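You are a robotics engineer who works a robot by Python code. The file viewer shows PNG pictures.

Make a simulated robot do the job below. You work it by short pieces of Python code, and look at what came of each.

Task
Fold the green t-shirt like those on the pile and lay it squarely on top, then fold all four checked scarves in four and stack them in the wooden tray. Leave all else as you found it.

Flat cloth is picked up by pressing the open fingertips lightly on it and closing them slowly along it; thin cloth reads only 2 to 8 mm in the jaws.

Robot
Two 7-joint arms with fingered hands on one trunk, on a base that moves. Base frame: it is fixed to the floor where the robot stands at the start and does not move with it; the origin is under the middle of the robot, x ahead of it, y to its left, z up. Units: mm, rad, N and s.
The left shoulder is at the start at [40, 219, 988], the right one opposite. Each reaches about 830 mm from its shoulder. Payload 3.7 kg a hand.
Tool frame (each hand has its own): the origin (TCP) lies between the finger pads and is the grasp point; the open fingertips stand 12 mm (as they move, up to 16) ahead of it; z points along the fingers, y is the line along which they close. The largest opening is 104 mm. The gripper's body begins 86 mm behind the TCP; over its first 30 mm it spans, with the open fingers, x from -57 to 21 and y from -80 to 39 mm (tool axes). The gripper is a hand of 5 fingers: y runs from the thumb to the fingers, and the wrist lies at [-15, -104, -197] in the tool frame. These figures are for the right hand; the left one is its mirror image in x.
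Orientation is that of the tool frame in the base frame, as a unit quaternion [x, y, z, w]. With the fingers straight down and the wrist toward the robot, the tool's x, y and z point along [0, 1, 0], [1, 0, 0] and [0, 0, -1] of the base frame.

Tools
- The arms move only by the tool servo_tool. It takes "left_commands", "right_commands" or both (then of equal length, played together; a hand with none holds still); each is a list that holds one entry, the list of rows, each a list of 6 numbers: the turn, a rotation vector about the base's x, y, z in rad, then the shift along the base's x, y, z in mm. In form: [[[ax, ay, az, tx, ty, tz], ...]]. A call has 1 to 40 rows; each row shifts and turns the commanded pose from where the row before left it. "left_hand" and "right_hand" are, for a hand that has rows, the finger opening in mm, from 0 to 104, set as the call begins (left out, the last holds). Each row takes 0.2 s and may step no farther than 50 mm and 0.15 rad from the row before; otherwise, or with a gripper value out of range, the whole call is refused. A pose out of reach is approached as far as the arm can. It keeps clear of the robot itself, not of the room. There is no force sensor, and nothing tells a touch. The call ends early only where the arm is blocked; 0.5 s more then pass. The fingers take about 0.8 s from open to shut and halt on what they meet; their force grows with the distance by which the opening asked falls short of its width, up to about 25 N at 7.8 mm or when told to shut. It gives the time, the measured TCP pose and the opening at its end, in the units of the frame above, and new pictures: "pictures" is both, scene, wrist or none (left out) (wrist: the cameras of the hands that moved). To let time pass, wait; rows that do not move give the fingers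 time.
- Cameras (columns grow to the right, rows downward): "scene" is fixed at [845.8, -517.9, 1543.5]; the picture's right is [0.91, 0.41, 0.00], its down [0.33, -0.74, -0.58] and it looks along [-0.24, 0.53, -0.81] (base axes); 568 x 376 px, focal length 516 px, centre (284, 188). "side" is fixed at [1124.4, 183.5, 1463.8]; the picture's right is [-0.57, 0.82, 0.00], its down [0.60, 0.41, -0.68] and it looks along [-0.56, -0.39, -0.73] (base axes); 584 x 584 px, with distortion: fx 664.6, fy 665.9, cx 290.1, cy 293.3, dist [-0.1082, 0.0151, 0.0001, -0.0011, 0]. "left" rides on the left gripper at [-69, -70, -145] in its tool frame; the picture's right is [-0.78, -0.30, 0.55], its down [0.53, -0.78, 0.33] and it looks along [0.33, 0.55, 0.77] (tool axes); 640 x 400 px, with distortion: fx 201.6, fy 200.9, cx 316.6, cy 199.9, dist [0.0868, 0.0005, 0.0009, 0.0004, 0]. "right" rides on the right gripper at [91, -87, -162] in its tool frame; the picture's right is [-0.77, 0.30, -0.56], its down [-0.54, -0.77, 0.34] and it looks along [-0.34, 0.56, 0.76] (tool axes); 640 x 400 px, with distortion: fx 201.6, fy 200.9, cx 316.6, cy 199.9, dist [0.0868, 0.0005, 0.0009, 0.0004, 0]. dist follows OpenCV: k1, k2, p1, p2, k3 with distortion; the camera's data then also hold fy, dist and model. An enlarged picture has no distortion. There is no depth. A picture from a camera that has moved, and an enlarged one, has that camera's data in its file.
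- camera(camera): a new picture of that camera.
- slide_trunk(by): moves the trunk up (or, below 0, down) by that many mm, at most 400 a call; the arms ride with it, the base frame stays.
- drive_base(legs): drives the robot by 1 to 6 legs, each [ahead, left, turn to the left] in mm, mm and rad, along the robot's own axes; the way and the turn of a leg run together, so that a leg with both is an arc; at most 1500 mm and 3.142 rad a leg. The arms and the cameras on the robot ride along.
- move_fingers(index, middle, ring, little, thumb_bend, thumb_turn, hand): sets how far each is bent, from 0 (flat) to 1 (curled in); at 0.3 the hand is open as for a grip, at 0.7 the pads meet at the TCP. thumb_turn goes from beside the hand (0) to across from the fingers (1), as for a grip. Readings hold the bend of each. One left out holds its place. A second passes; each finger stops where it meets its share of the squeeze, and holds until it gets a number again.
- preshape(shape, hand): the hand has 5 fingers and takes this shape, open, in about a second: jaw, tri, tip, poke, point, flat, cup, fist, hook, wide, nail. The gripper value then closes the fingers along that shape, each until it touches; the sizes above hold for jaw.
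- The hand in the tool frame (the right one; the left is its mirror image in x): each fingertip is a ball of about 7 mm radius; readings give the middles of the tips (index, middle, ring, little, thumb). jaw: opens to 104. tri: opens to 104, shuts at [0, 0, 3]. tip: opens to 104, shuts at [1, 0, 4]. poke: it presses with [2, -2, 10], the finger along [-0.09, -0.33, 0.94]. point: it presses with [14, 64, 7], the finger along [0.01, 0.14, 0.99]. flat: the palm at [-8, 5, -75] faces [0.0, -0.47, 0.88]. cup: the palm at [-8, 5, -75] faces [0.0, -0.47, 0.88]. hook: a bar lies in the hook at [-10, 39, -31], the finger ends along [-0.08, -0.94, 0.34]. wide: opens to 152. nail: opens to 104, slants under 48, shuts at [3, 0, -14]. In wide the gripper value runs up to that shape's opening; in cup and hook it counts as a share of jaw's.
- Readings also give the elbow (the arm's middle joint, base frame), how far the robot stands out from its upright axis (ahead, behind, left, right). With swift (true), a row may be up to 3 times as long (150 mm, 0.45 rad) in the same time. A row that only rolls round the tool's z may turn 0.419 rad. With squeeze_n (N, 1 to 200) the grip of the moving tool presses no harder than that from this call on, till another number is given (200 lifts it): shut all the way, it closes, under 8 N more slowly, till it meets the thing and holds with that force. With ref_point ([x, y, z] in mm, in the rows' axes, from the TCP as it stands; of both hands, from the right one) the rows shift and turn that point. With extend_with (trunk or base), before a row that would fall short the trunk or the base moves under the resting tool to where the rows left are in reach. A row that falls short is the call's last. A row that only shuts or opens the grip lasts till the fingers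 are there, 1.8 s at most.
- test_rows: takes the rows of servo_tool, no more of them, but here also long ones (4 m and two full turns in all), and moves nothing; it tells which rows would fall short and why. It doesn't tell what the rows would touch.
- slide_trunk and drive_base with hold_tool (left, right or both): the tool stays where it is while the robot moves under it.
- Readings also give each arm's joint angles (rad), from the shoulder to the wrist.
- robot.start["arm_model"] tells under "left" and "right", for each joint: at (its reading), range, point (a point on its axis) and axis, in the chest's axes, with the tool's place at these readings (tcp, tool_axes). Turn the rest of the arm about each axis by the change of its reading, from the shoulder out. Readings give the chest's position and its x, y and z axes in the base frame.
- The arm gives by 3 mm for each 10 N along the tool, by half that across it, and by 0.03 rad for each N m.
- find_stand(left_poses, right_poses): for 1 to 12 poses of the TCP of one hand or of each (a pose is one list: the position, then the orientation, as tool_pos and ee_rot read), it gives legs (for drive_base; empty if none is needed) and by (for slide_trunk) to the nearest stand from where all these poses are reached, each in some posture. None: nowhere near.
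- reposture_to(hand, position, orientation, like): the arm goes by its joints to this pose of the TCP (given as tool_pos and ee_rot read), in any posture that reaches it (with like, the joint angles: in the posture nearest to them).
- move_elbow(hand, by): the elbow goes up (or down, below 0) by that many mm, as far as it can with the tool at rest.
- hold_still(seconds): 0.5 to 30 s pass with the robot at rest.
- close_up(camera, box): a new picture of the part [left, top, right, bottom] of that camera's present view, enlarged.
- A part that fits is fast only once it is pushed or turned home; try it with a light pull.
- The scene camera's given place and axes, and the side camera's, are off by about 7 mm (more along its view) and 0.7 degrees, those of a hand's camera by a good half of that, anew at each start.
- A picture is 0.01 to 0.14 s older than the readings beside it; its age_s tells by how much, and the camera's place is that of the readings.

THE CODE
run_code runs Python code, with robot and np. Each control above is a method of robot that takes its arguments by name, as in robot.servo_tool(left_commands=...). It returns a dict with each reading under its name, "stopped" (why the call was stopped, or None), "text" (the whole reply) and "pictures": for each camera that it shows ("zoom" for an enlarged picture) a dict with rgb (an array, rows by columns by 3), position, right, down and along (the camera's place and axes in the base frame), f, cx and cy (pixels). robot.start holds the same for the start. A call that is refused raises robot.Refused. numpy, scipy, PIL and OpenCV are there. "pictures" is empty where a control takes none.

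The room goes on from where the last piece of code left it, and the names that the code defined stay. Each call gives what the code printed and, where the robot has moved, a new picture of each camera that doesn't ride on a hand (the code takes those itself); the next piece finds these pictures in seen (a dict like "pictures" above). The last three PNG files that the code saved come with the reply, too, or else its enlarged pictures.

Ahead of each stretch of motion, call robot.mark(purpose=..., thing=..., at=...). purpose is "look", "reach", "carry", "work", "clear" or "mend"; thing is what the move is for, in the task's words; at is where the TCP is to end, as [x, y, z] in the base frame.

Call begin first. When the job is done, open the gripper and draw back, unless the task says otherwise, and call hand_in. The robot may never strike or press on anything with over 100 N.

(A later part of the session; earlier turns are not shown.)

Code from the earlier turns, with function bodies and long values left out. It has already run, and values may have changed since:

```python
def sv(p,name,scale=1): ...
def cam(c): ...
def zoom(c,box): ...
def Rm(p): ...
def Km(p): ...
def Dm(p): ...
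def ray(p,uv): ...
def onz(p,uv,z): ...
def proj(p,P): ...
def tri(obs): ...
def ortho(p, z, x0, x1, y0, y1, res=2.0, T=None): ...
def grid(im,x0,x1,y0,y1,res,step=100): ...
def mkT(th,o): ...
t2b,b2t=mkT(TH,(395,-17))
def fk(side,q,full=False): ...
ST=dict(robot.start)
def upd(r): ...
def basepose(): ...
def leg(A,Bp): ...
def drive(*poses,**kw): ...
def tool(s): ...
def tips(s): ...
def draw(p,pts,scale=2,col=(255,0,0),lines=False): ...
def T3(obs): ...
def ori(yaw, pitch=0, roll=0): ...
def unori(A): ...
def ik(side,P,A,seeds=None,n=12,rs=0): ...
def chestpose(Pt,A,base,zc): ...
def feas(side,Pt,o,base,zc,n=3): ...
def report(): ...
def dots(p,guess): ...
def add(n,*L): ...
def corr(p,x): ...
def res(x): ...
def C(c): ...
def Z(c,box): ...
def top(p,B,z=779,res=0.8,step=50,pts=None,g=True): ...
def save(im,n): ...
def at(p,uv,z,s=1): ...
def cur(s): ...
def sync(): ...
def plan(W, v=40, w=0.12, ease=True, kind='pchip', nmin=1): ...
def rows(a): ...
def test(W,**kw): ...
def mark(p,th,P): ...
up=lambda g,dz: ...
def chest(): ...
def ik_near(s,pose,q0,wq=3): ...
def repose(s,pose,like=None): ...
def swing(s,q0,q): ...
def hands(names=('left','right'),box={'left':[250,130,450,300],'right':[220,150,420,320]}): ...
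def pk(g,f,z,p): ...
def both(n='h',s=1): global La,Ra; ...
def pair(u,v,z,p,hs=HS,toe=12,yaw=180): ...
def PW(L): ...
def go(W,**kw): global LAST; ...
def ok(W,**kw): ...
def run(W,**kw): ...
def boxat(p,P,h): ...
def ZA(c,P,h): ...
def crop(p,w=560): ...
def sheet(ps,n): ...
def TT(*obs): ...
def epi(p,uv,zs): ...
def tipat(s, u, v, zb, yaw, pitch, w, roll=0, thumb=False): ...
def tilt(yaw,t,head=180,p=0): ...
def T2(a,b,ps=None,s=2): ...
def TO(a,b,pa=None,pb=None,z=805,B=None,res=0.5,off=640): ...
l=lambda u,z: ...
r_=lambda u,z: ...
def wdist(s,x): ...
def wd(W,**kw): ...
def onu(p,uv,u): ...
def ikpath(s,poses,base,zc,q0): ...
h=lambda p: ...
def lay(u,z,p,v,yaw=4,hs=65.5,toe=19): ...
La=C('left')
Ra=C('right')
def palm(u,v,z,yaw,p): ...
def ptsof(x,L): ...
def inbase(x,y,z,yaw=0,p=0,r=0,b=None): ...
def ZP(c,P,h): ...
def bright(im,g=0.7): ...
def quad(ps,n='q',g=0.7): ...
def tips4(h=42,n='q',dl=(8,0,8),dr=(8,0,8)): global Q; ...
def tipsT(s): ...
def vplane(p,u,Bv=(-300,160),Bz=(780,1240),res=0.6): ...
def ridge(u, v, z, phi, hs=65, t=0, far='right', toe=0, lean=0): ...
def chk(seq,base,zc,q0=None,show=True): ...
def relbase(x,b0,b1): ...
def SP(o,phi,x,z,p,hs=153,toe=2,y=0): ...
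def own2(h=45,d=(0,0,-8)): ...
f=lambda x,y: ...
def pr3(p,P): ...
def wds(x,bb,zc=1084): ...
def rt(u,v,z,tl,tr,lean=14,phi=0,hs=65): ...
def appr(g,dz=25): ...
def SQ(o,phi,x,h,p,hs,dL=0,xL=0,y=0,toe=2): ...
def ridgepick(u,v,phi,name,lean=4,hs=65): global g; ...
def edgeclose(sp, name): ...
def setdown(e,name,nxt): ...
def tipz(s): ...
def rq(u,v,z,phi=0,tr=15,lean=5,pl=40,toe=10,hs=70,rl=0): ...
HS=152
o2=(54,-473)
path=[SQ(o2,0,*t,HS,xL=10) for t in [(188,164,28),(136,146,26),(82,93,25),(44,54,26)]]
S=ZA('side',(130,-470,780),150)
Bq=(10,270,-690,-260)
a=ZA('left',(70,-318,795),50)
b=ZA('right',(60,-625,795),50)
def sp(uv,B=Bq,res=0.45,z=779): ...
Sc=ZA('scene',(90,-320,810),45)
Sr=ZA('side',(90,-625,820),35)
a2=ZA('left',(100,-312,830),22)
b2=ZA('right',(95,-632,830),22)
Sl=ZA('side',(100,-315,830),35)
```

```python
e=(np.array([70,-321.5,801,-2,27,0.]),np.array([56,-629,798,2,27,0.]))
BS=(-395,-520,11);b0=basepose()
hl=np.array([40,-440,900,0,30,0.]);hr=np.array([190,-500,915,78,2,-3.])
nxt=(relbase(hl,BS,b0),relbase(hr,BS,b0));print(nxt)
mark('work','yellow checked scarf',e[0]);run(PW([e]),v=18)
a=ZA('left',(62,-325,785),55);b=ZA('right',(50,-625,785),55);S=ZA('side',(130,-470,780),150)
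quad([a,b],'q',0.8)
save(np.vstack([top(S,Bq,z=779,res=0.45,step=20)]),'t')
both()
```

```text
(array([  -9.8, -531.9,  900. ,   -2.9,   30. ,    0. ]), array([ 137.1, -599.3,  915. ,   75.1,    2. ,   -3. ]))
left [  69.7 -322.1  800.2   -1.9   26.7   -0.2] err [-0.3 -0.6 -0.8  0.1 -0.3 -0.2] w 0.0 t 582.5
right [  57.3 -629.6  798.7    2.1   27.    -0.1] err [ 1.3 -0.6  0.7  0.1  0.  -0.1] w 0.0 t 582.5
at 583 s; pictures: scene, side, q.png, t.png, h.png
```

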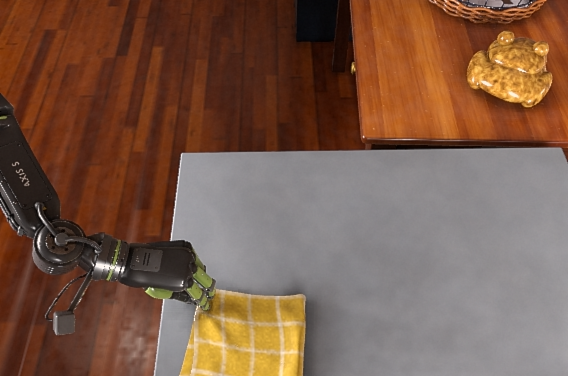

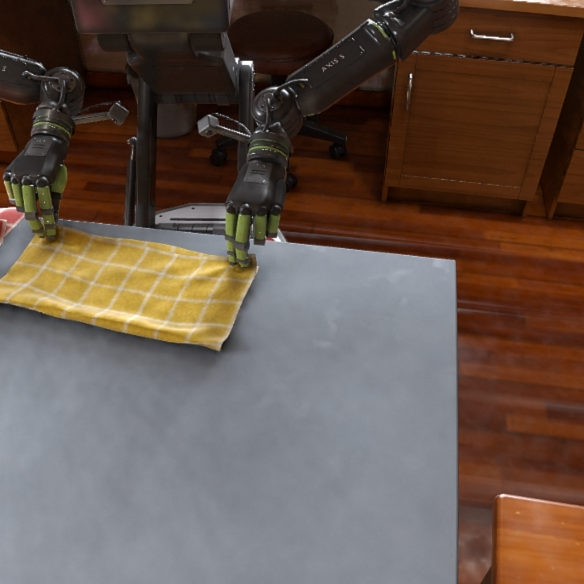

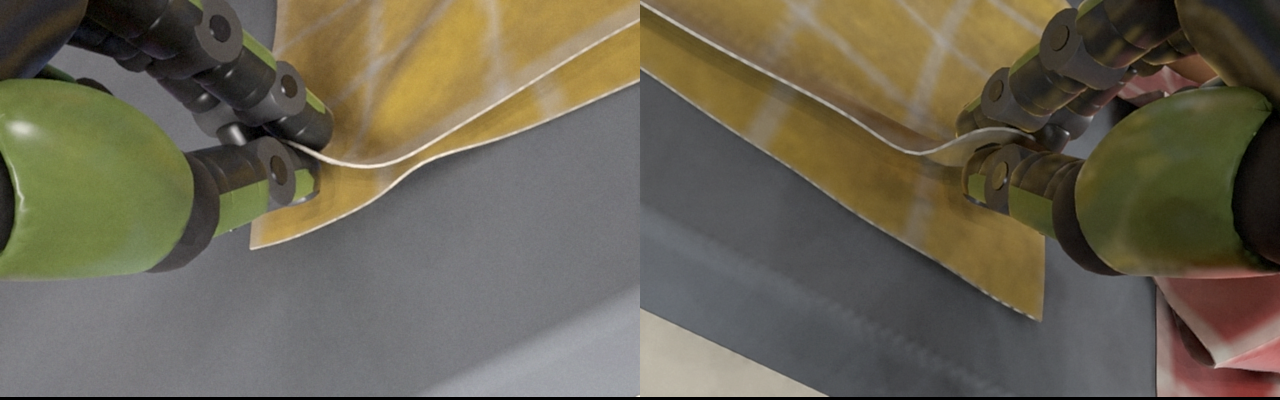

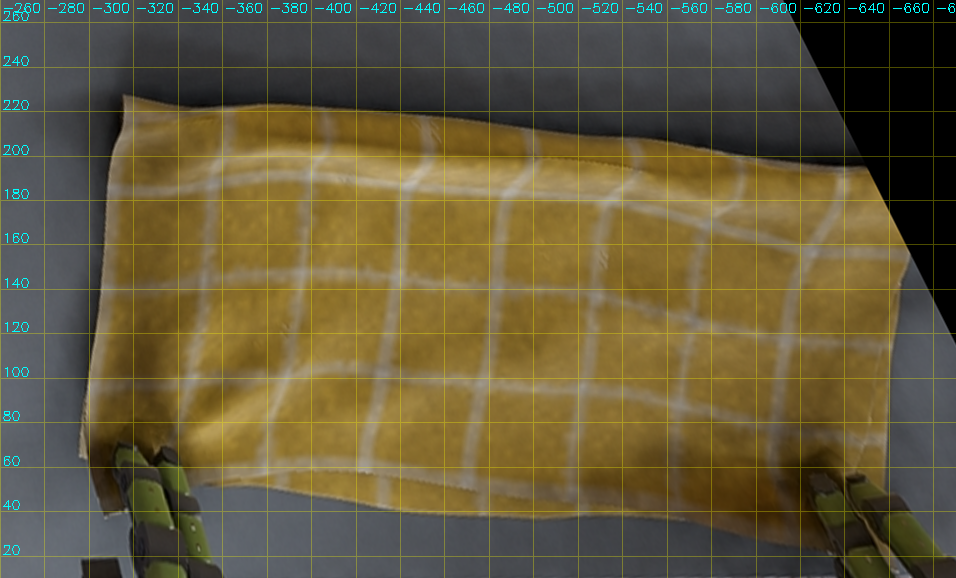

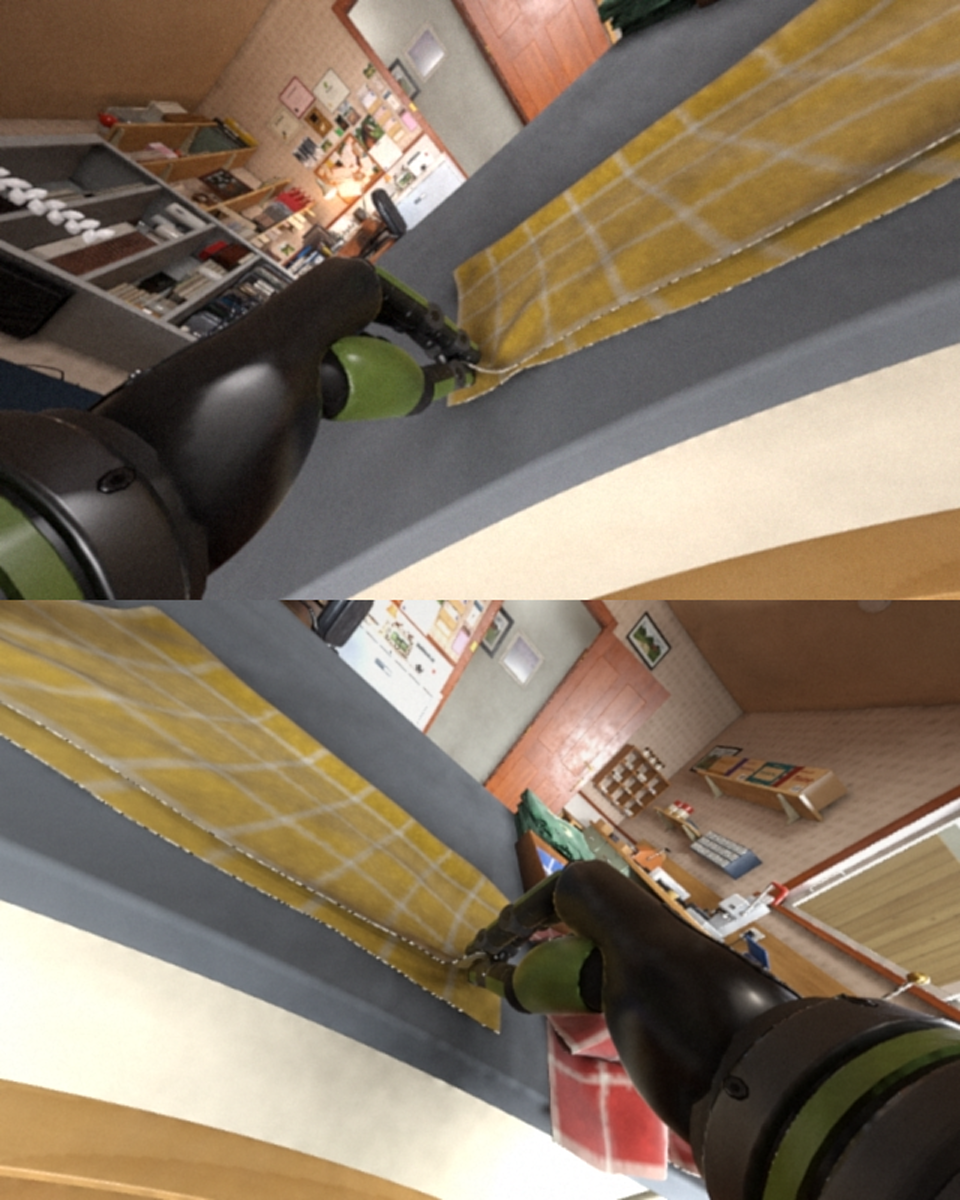

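```python
e=(np.array([67,-321.5,801,-2,27,0.]),np.array([41,-628,799,2,27,0.]))
setdown(e,'yellow checked scarf',nxt)
S=ZA('side',(130,-470,780),150);both()
Bq=(-10,250,-690,-260)
save(np.vstack([top(S,Bq,z=779,res=0.45,step=20)]),'t')
```

```text
left [  67.7 -322.3  800.1   -1.9   26.7   -0.2] err [ 0.7 -0.8 -0.9  0.1 -0.3 -0.2] w 0.0 t 583.3
right [  42.5 -629.2  799.     2.1   27.    -0.1] err [ 1.5 -1.2  0.   0.1  0.  -0.1] w 0.0 t 583.3
left [  54.1 -321.9  805.8   -1.9   24.1    0.2] err [ 0.1 -0.4 -1.2  0.1  0.1  0.2] w 30.0 t 584.3
right [  29.3 -628.9  805.3    1.9   24.2    0. ] err [ 1.3 -0.9  0.3 -0.1  0.2  0. ] w 31.1 t 584.3
left [  -9.8 -531.9  898.8   -3.1   29.9    0.3] err [-0.  -0.1 -1.2 -0.2 -0.1  0.3] w 30.4 t 588.3
right [ 137.6 -600.2  914.1   75.1    2.2   -2.7] err [ 0.6 -1.  -0.9 -0.1  0.2  0.3] w 31.5 t 588.3
at 588 s; pictures: scene, side, h.png, t.png
```

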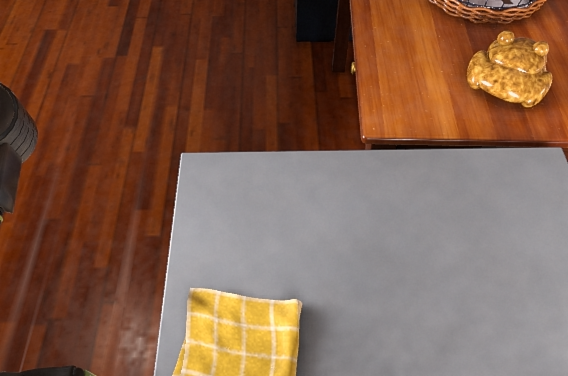

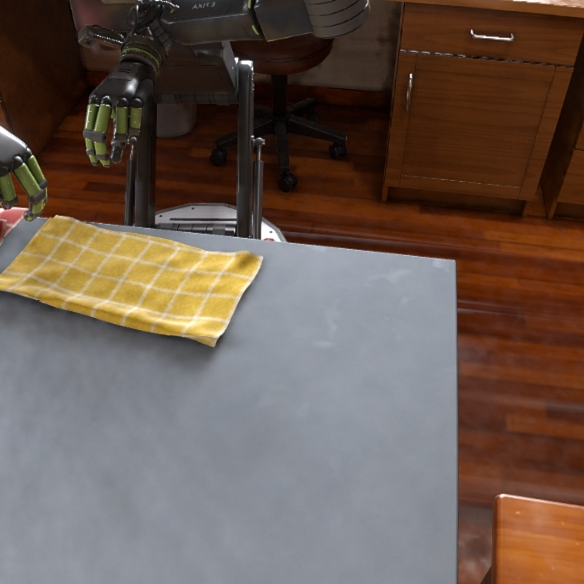

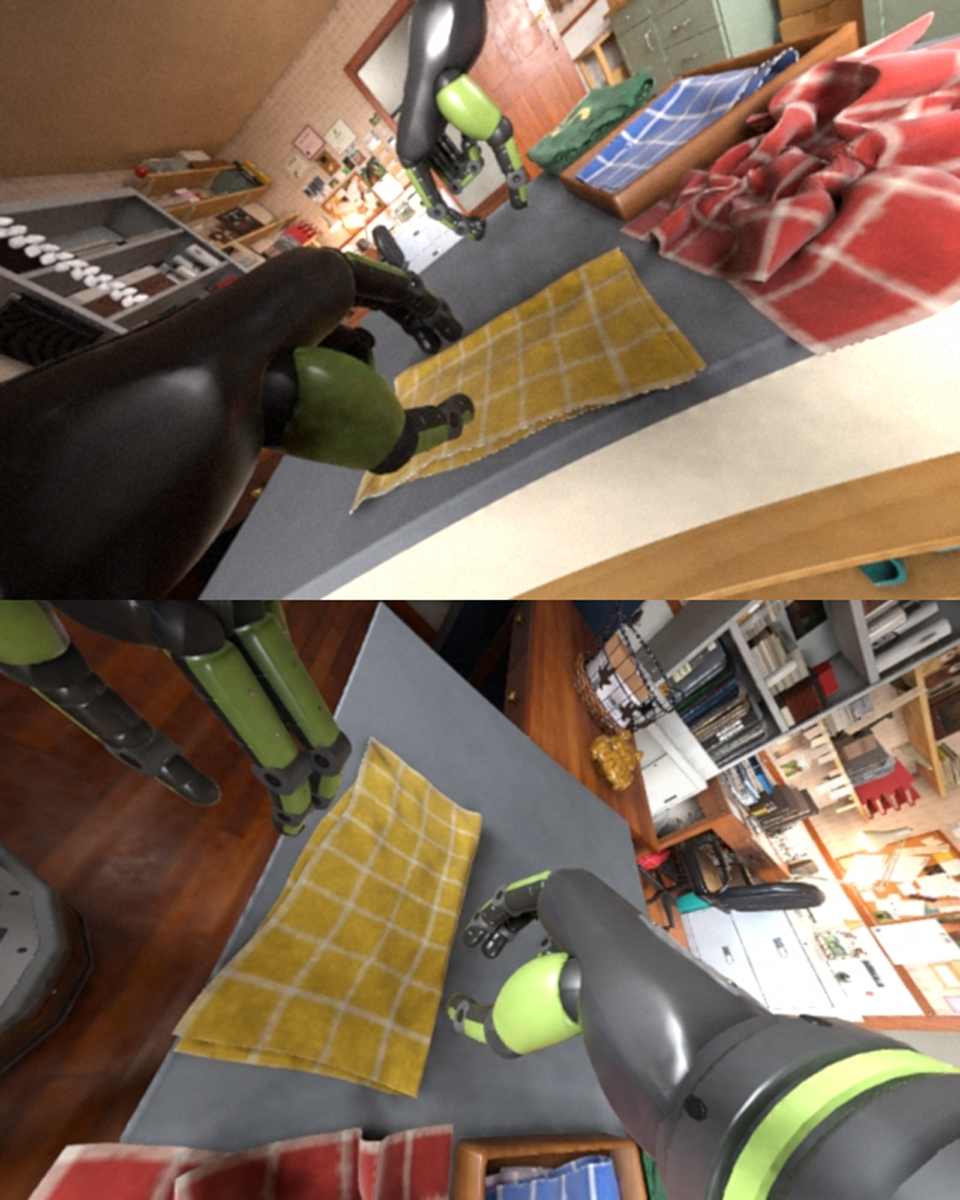

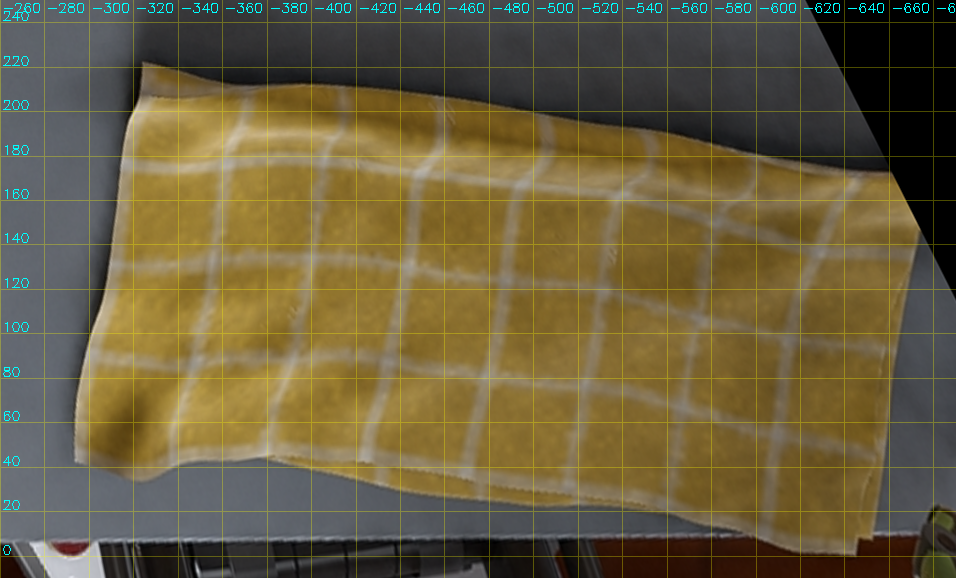

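```python
mark('reach','yellow checked scarf',hr)
drive(BS);sync();report()
a=ZA('left',(60,-475,780),70);b=ZA('right',(150,-490,785),85);S=ZA('side',(130,-480,780),75)
B2=(0,240,-600,-380)
save(np.hstack([top(p,B2,z=785,res=0.45,step=20) for p in (S,b)]),'t')
save(top(a,(-10,110,-580,-380),z=780,res=0.25,step=20),'t2')
```

```text
base [-397.1 -522.6   10.9] t 590.0
left [  39.5 -438.6  898.9] [-0.1 29.8  0.3] w 30.4 q [1.62, 0.37, -1.9, 2.3, 0.26, -1.62, 1.87] elbow [-122. -142. 1098.]
right [ 190.3 -499.   914.9] [78.   2.2 -2.7] w 31.5 q [1.65, 0.61, -1.63, 1.37, 1.91, -0.93, -0.52] elbow [ -17. -836. 1110.]
base [-397.1 -522.6   10.9] chest z 1089.6 t 590.0
at 590 s; pictures: scene, side, t.png, t2.png
```

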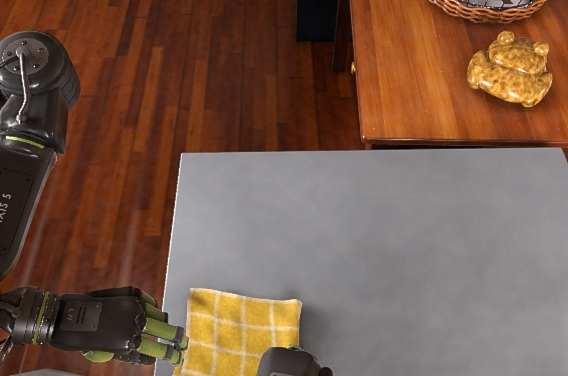

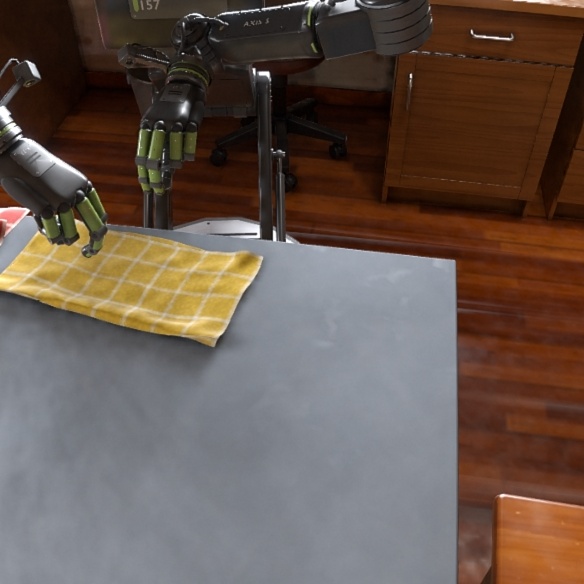

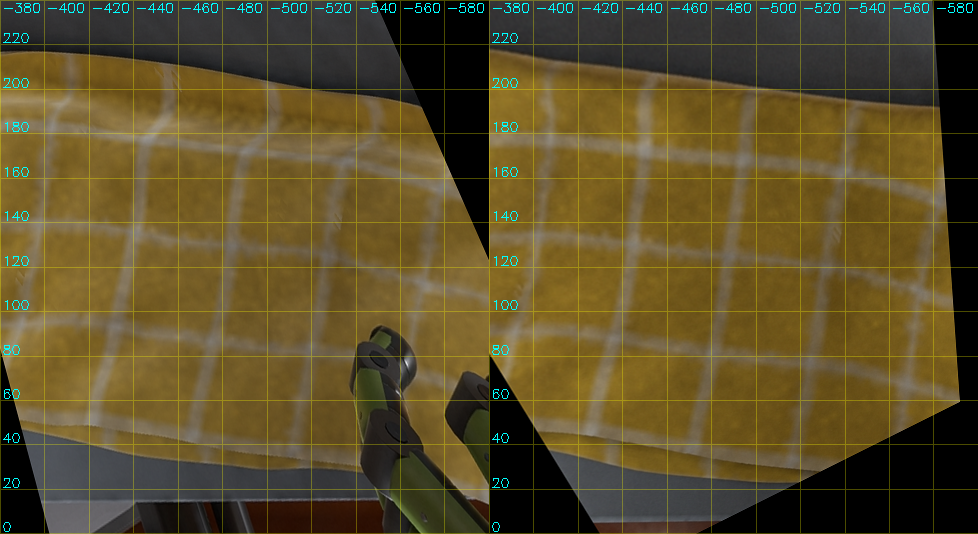

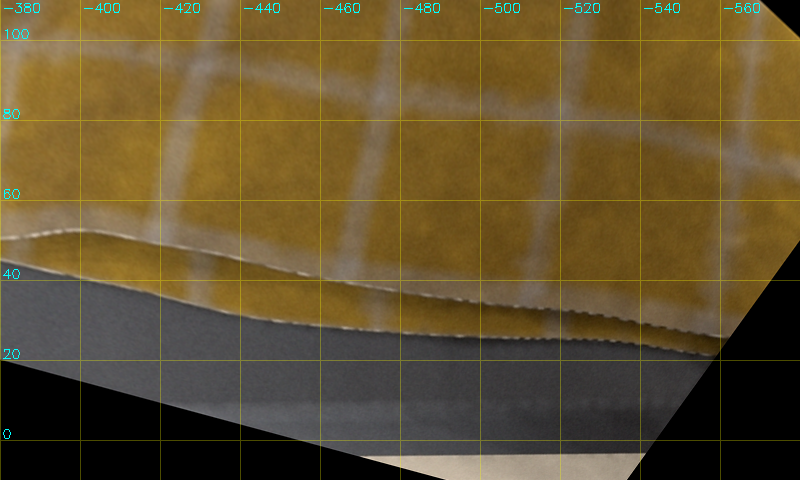

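```python
gR=np.array([180,-495,787.5,82,1.8,-3.]);WL=60
gL=tipat('left',60,-472,777.5,-5,4,WL);print(gL)
W={'left':[gL+[0,6,50,0,6,0],up(gL,14)],'right':[gR+[0,-1,60,0,0,0],up(gR,16)]};wd(W);print(ok(W))
```

```text
[  22.2 -471.2  789.4   -5.     4.     0. ]
left wrist dist 289 353
right wrist dist 498 506
True
at 590 s; pictures: scene, side
```

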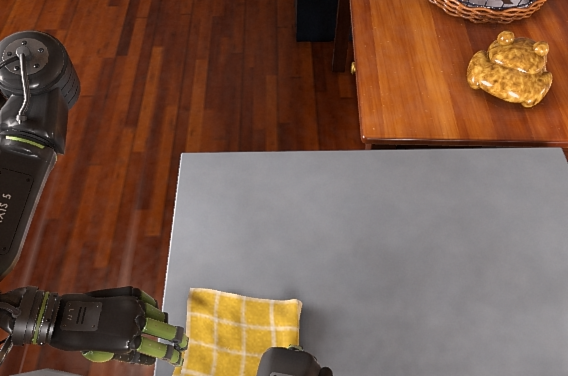

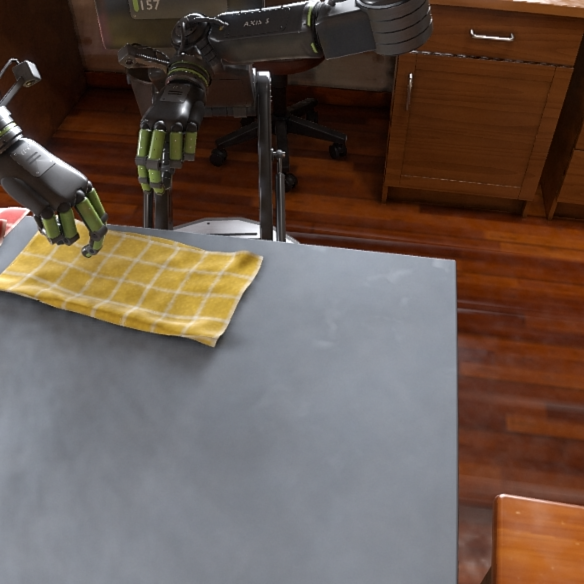

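```python
mark('reach','yellow checked scarf',gR)
run(W,grip={'left':WL,'right':40},v=28)
run({'left':[gL],'right':[gR]},v=9,ease=False)
q1=own2()
run({'right':[gR]},grip=0,sq=8,hold=4)
quad(q1+[ZA('left',cur('right')[:3],45),ZA('right',cur('right')[:3]+[0,0,-8],45)],'q',0.65)
```

```text
left [  22.  -471.6  803.    -4.9    4.1   -0.1] err [-0.3 -0.4 -0.4  0.1  0.1 -0.1] w 59.0 t 591.7
right [ 180.  -495.3  803.    81.9    1.8   -2.9] err [-0.  -0.3 -0.5 -0.1 -0.   0.1] w 39.9 t 591.7
left [  22.  -471.6  789.9   -5.     4.2   -0.2] err [-0.3 -0.4  0.5  0.   0.2 -0.2] w 59.0 t 592.6
right [ 180.1 -494.7  790.4   81.8    1.8   -2.9] err [ 0.1  0.3  2.9 -0.2 -0.   0.1] w 40.5 t 592.6
right [ 180.5 -495.   790.5   81.8    1.9   -3.1] err [ 0.5  0.   3.  -0.2  0.1 -0.1] w 6.7 t 594.1
at 595 s; pictures: scene, side, q.png
```

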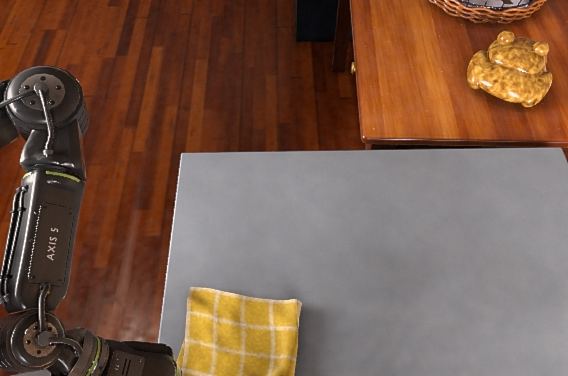

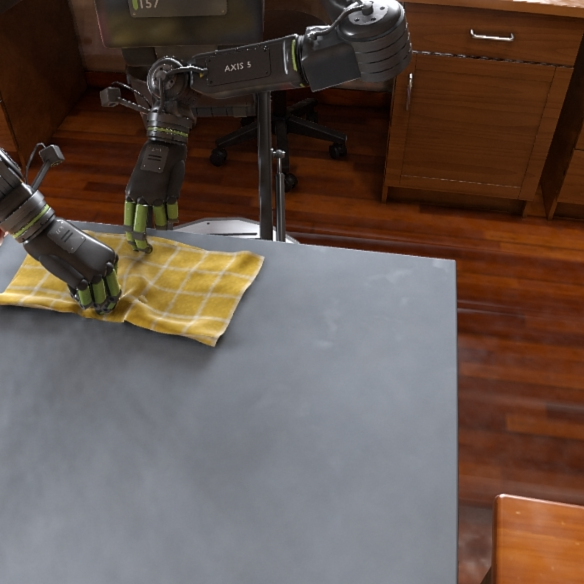

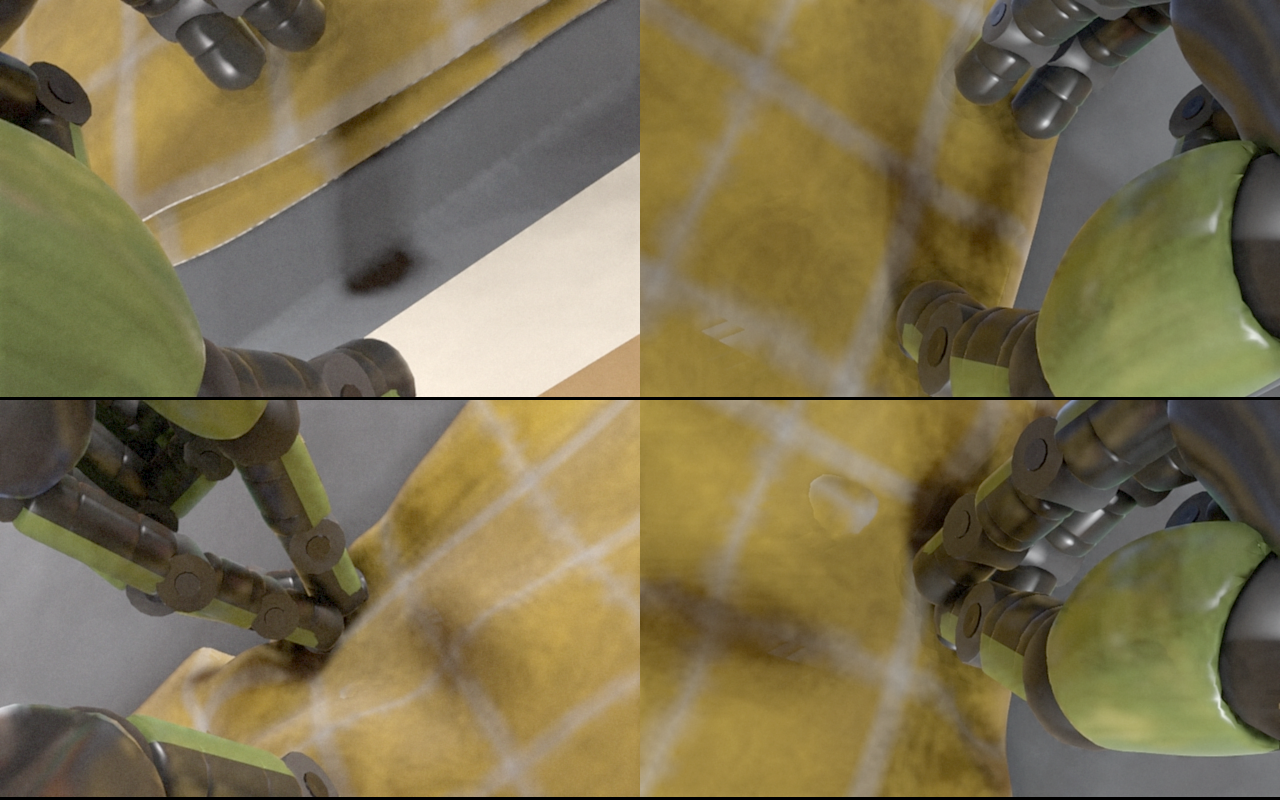

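```python
P=cur('right')[:3]+[0,0,-6]
S=ZA('side',P,40)
quad([ZA('left',P,22),ZA('right',P,22),S,ZA('scene',P+[0,60,0],40)],'q',0.6)
print(ST['right_fingertips'],ST['right_bend'])
S2=ZA('side',(130,-470,780),150)
save(np.vstack([top(S2,Bq,z=779,res=0.45,step=20)]),'t')
```

```text
[[8.8, 5.6, 4.7], [-9.3, 9.6, 3.8], [-24.1, -7.1, -54.9], [-36.1, -8.3, -61.0], [-0.9, -16.4, 2.7]] [0.69, 0.68, 0.95, 0.96, 0.65, 1.0]
at 595 s; pictures: q.png, t.png
```

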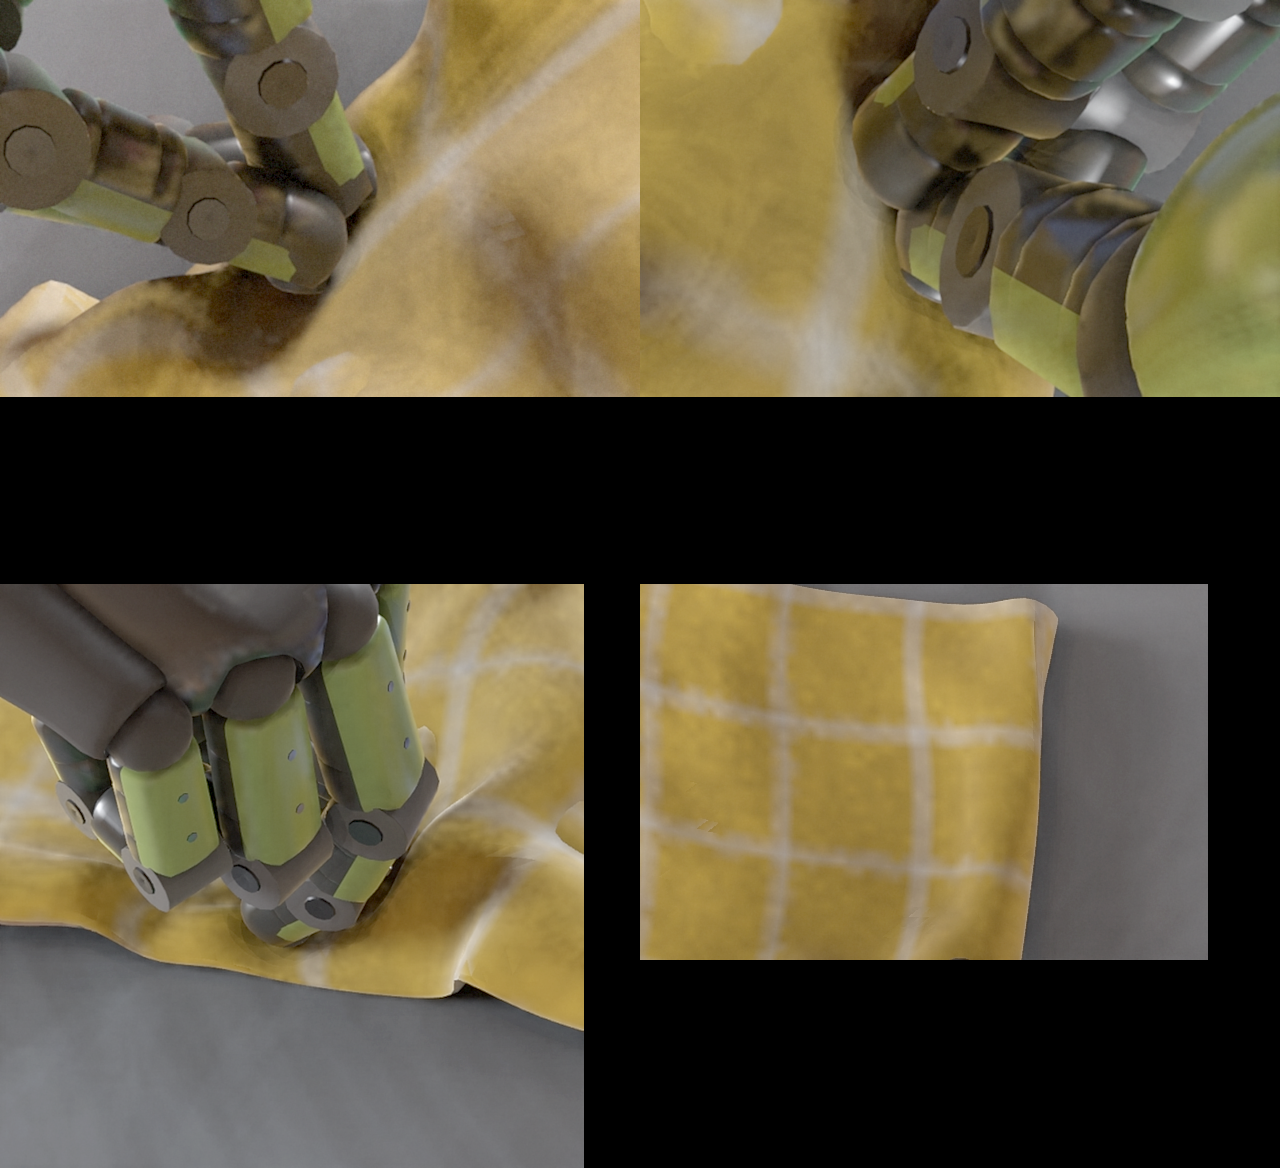

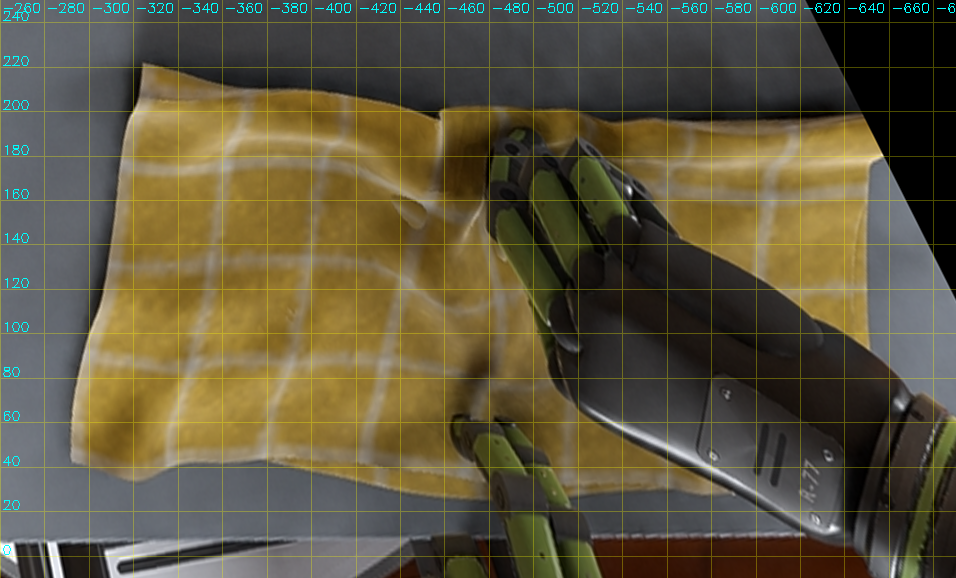

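```python
mark('mend','yellow checked scarf',gR)
run({'right':[gR]},grip=44,hold=2)
q1=[ZA('left',cur('right')[:3]+[0,0,-6],34),ZA('right',cur('right')[:3]+[0,0,-8],45)]
print(ST['right_fingertips'])
quad(q1,'q',0.6)
S2=ZA('side',(130,-470,780),150)
save(np.vstack([top(S2,Bq,z=779,res=0.45,step=20)]),'t')
```

```text
right [ 180.3 -495.2  789.2   81.9    1.9   -2.9] err [ 0.3 -0.2  1.7 -0.1  0.1  0.1] w 36.8 t 597.0
[[8.5, 25.8, 4.3], [-8.5, 21.4, 2.8], [-25.0, -7.1, -61.0], [-36.0, -7.2, -65.6], [0.5, -19.6, 0.8]]
at 597 s; pictures: scene, side, q.png, t.png
```

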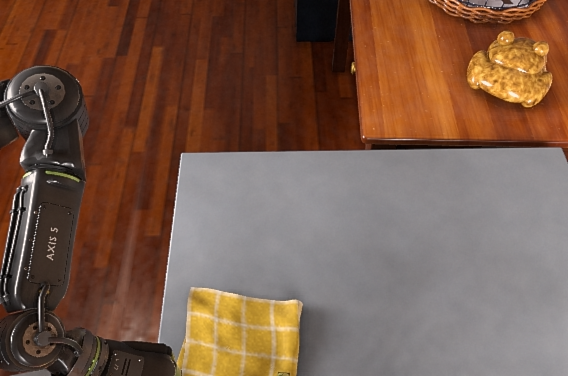

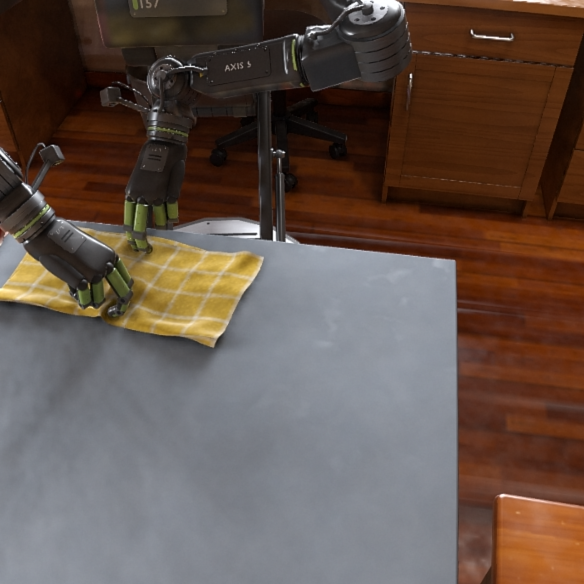

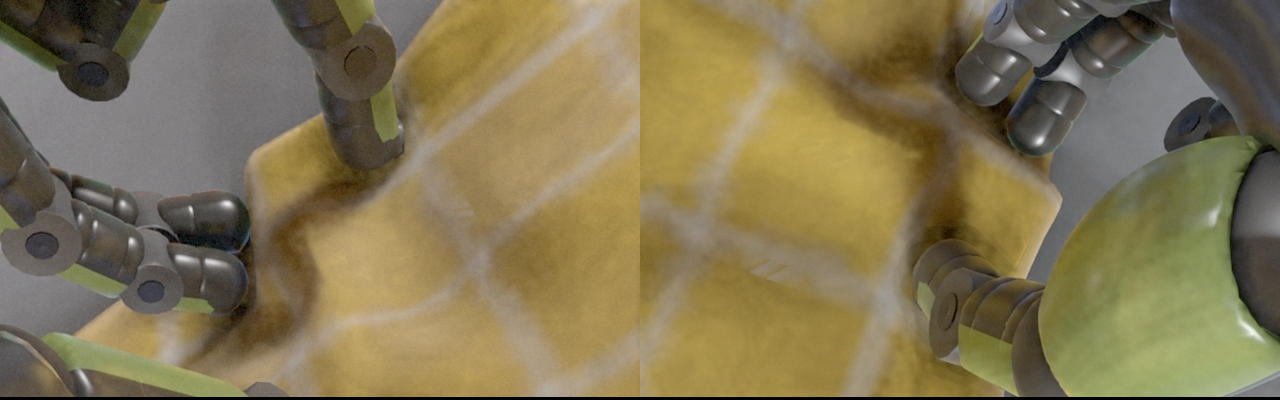

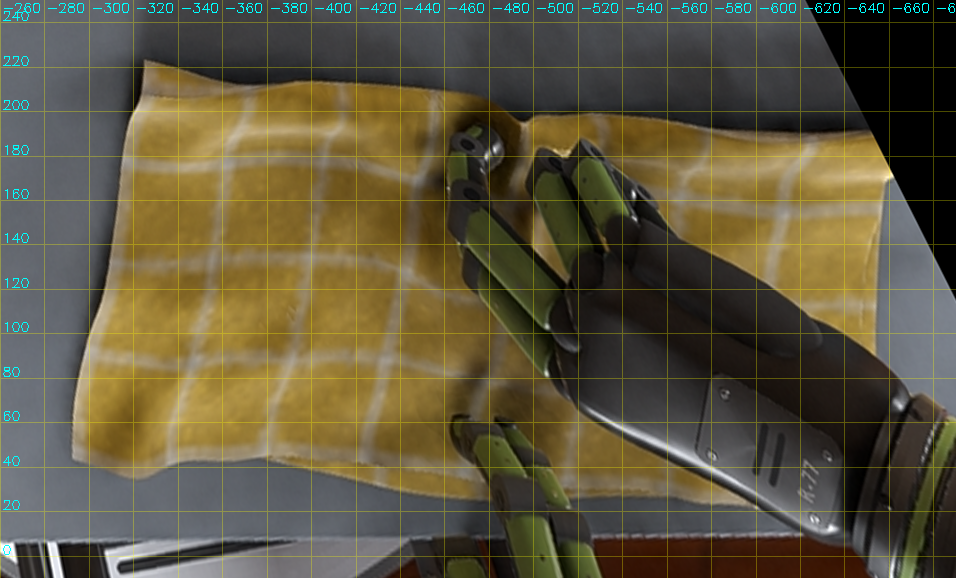

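```python
gR2=gR+[0,0,1.2,0,-1.0,0]
run({'right':[gR2]},grip=0,sq=9,hold=4)
P=cur('right')[:3]+[0,0,-4]
q1=[ZA('left',P,28),ZA('right',P,30)]
print(ST['right_fingertips'])
quad(q1,'q',0.6)
S2=ZA('side',(130,-470,780),150)
save(np.vstack([top(S2,Bq,z=779,res=0.45,step=20)]),'t')
```

```text
right [ 180.2 -495.   788.9   81.8    0.9   -3. ] err [ 0.2 -0.   0.2 -0.2  0.1 -0. ] w 14.7 t 598.8
[[8.2, 12.6, 3.1], [-8.6, 10.1, 2.2], [-24.8, -5.1, -64.5], [-37.1, -6.0, -68.6], [0.6, -6.1, 0.3]]
at 599 s; pictures: scene, side, q.png, t.png
```

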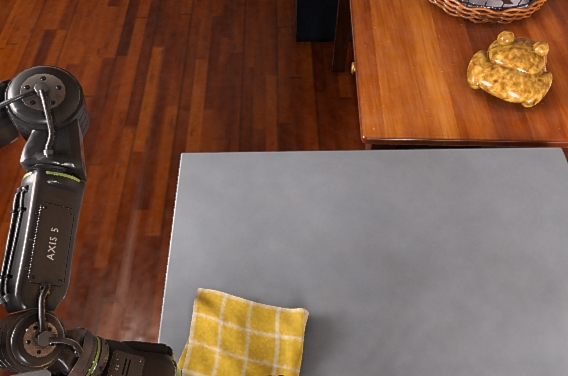

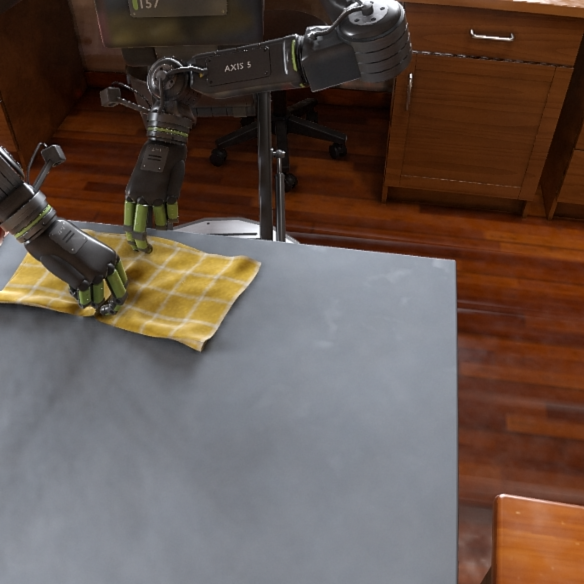

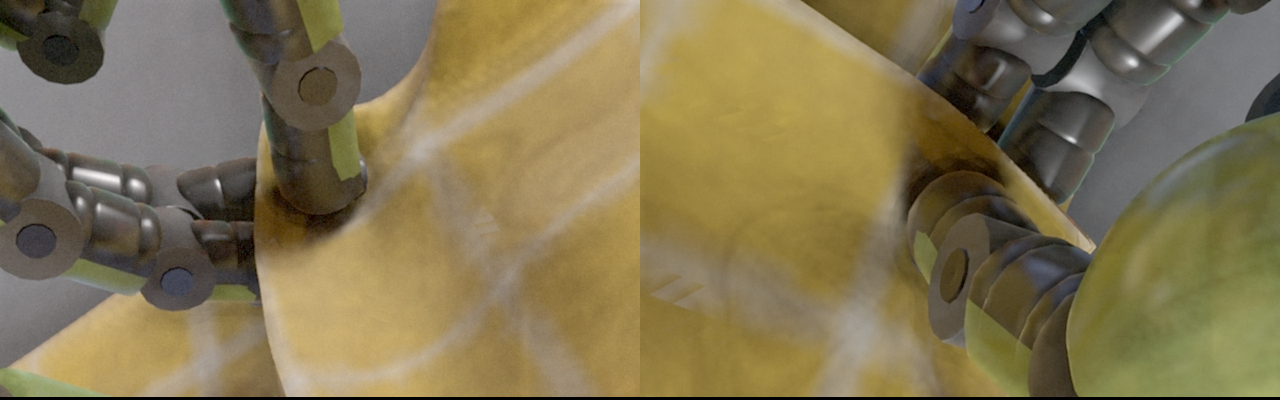

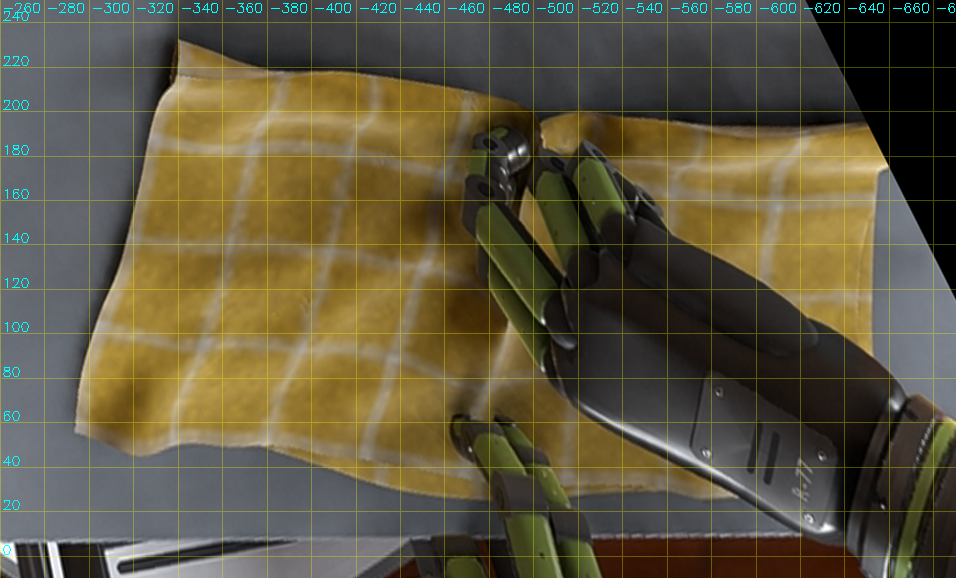

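```python
LP=[tipat('left',u,-472,776.8,-5,p,WL) for u,p in [(43,23),(22,45),(1,58)]]
RP=[gR2+[d,0,dz,0,0,0] for d,dz in [(-16,3),(-35,4),(-55,4)]]
mark('work','yellow checked scarf',LP[-1])
run({'left':LP,'right':RP},v=10,ease=False,sq=10)
a=ZA('left',(0,-472,775),42);b=ZA('right',(10,-472,780),55);c=ZA('right',cur('right')[:3],35);d=ZA('side',(10,-472,780),50)
quad([a,b,c,d],'q',0.6)
```

```text
left [ -23.1 -472.8  758.6   -5.1   58.1    0.2] err [-0.7 -0.3  1.  -0.1  0.1  0.2] w 59.2 t 601.2
right [ 124.7 -494.9  792.4   81.7    0.9   -3. ] err [-0.3  0.1 -0.3 -0.3  0.1 -0. ] w 11.5 t 601.2
at 601 s; pictures: scene, side, q.png
```

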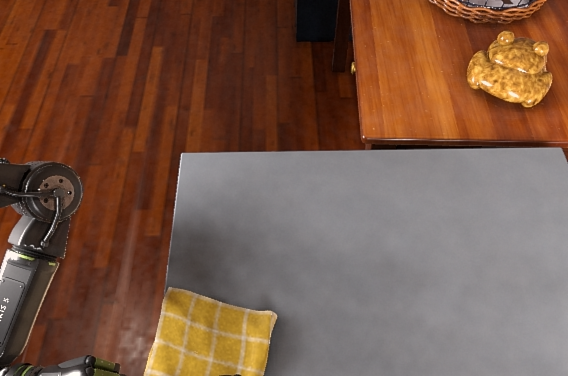

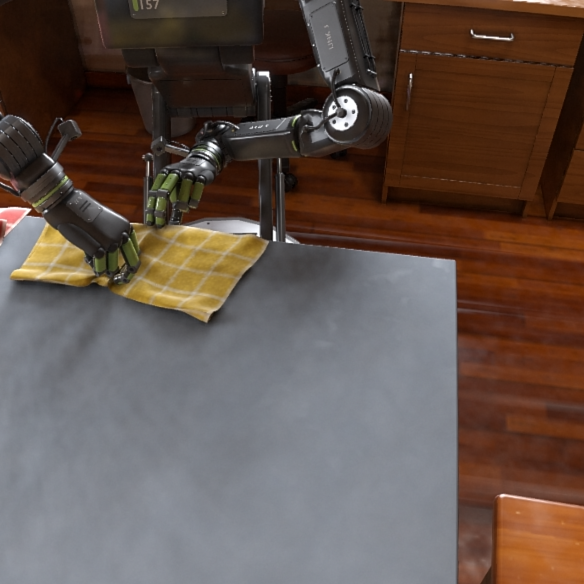

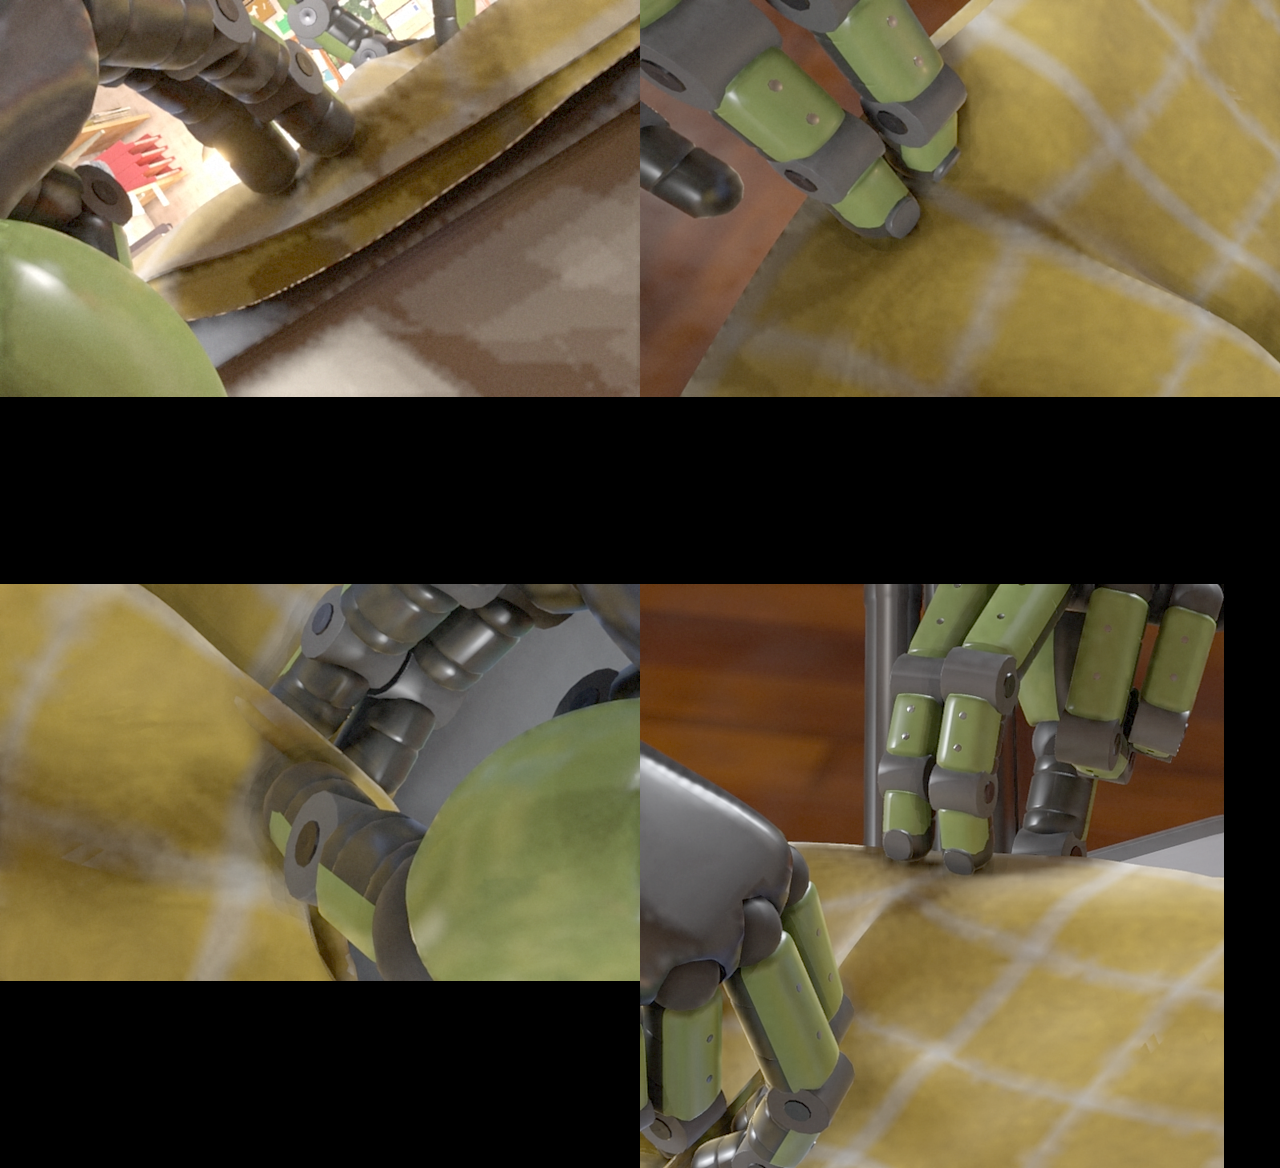

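```python
run({'left':[tipat('left',1,-472,779,-5,72,24)]},grip=24,sq=7,v=12,ease=False,hold=1)
a=ZA('left',(-8,-472,772),36)
run({'left':[np.array([-10.5,-472.5,793,-5,66,0.])]},grip=0,sq=7,hold=3,v=16,ease=False)
b=ZA('left',cur('left')[:3],36);c=ZA('right',cur('left')[:3],45);d=ZA('side',cur('left')[:3],50)
quad([a,b,c,d],'q',0.6)
```

```text
left [  -9.6 -474.4  772.7   -5.5   71.8    0.3] err [-0.6 -0.7  0.5 -0.5 -0.2  0.3] w 27.7 t 602.6
left [ -10.5 -473.   793.3   -4.6   66.1   -0.6] err [ 0.  -0.5  0.3  0.4  0.1 -0.6] w 0.0 t 604.5
at 605 s; pictures: scene, side, q.png
```

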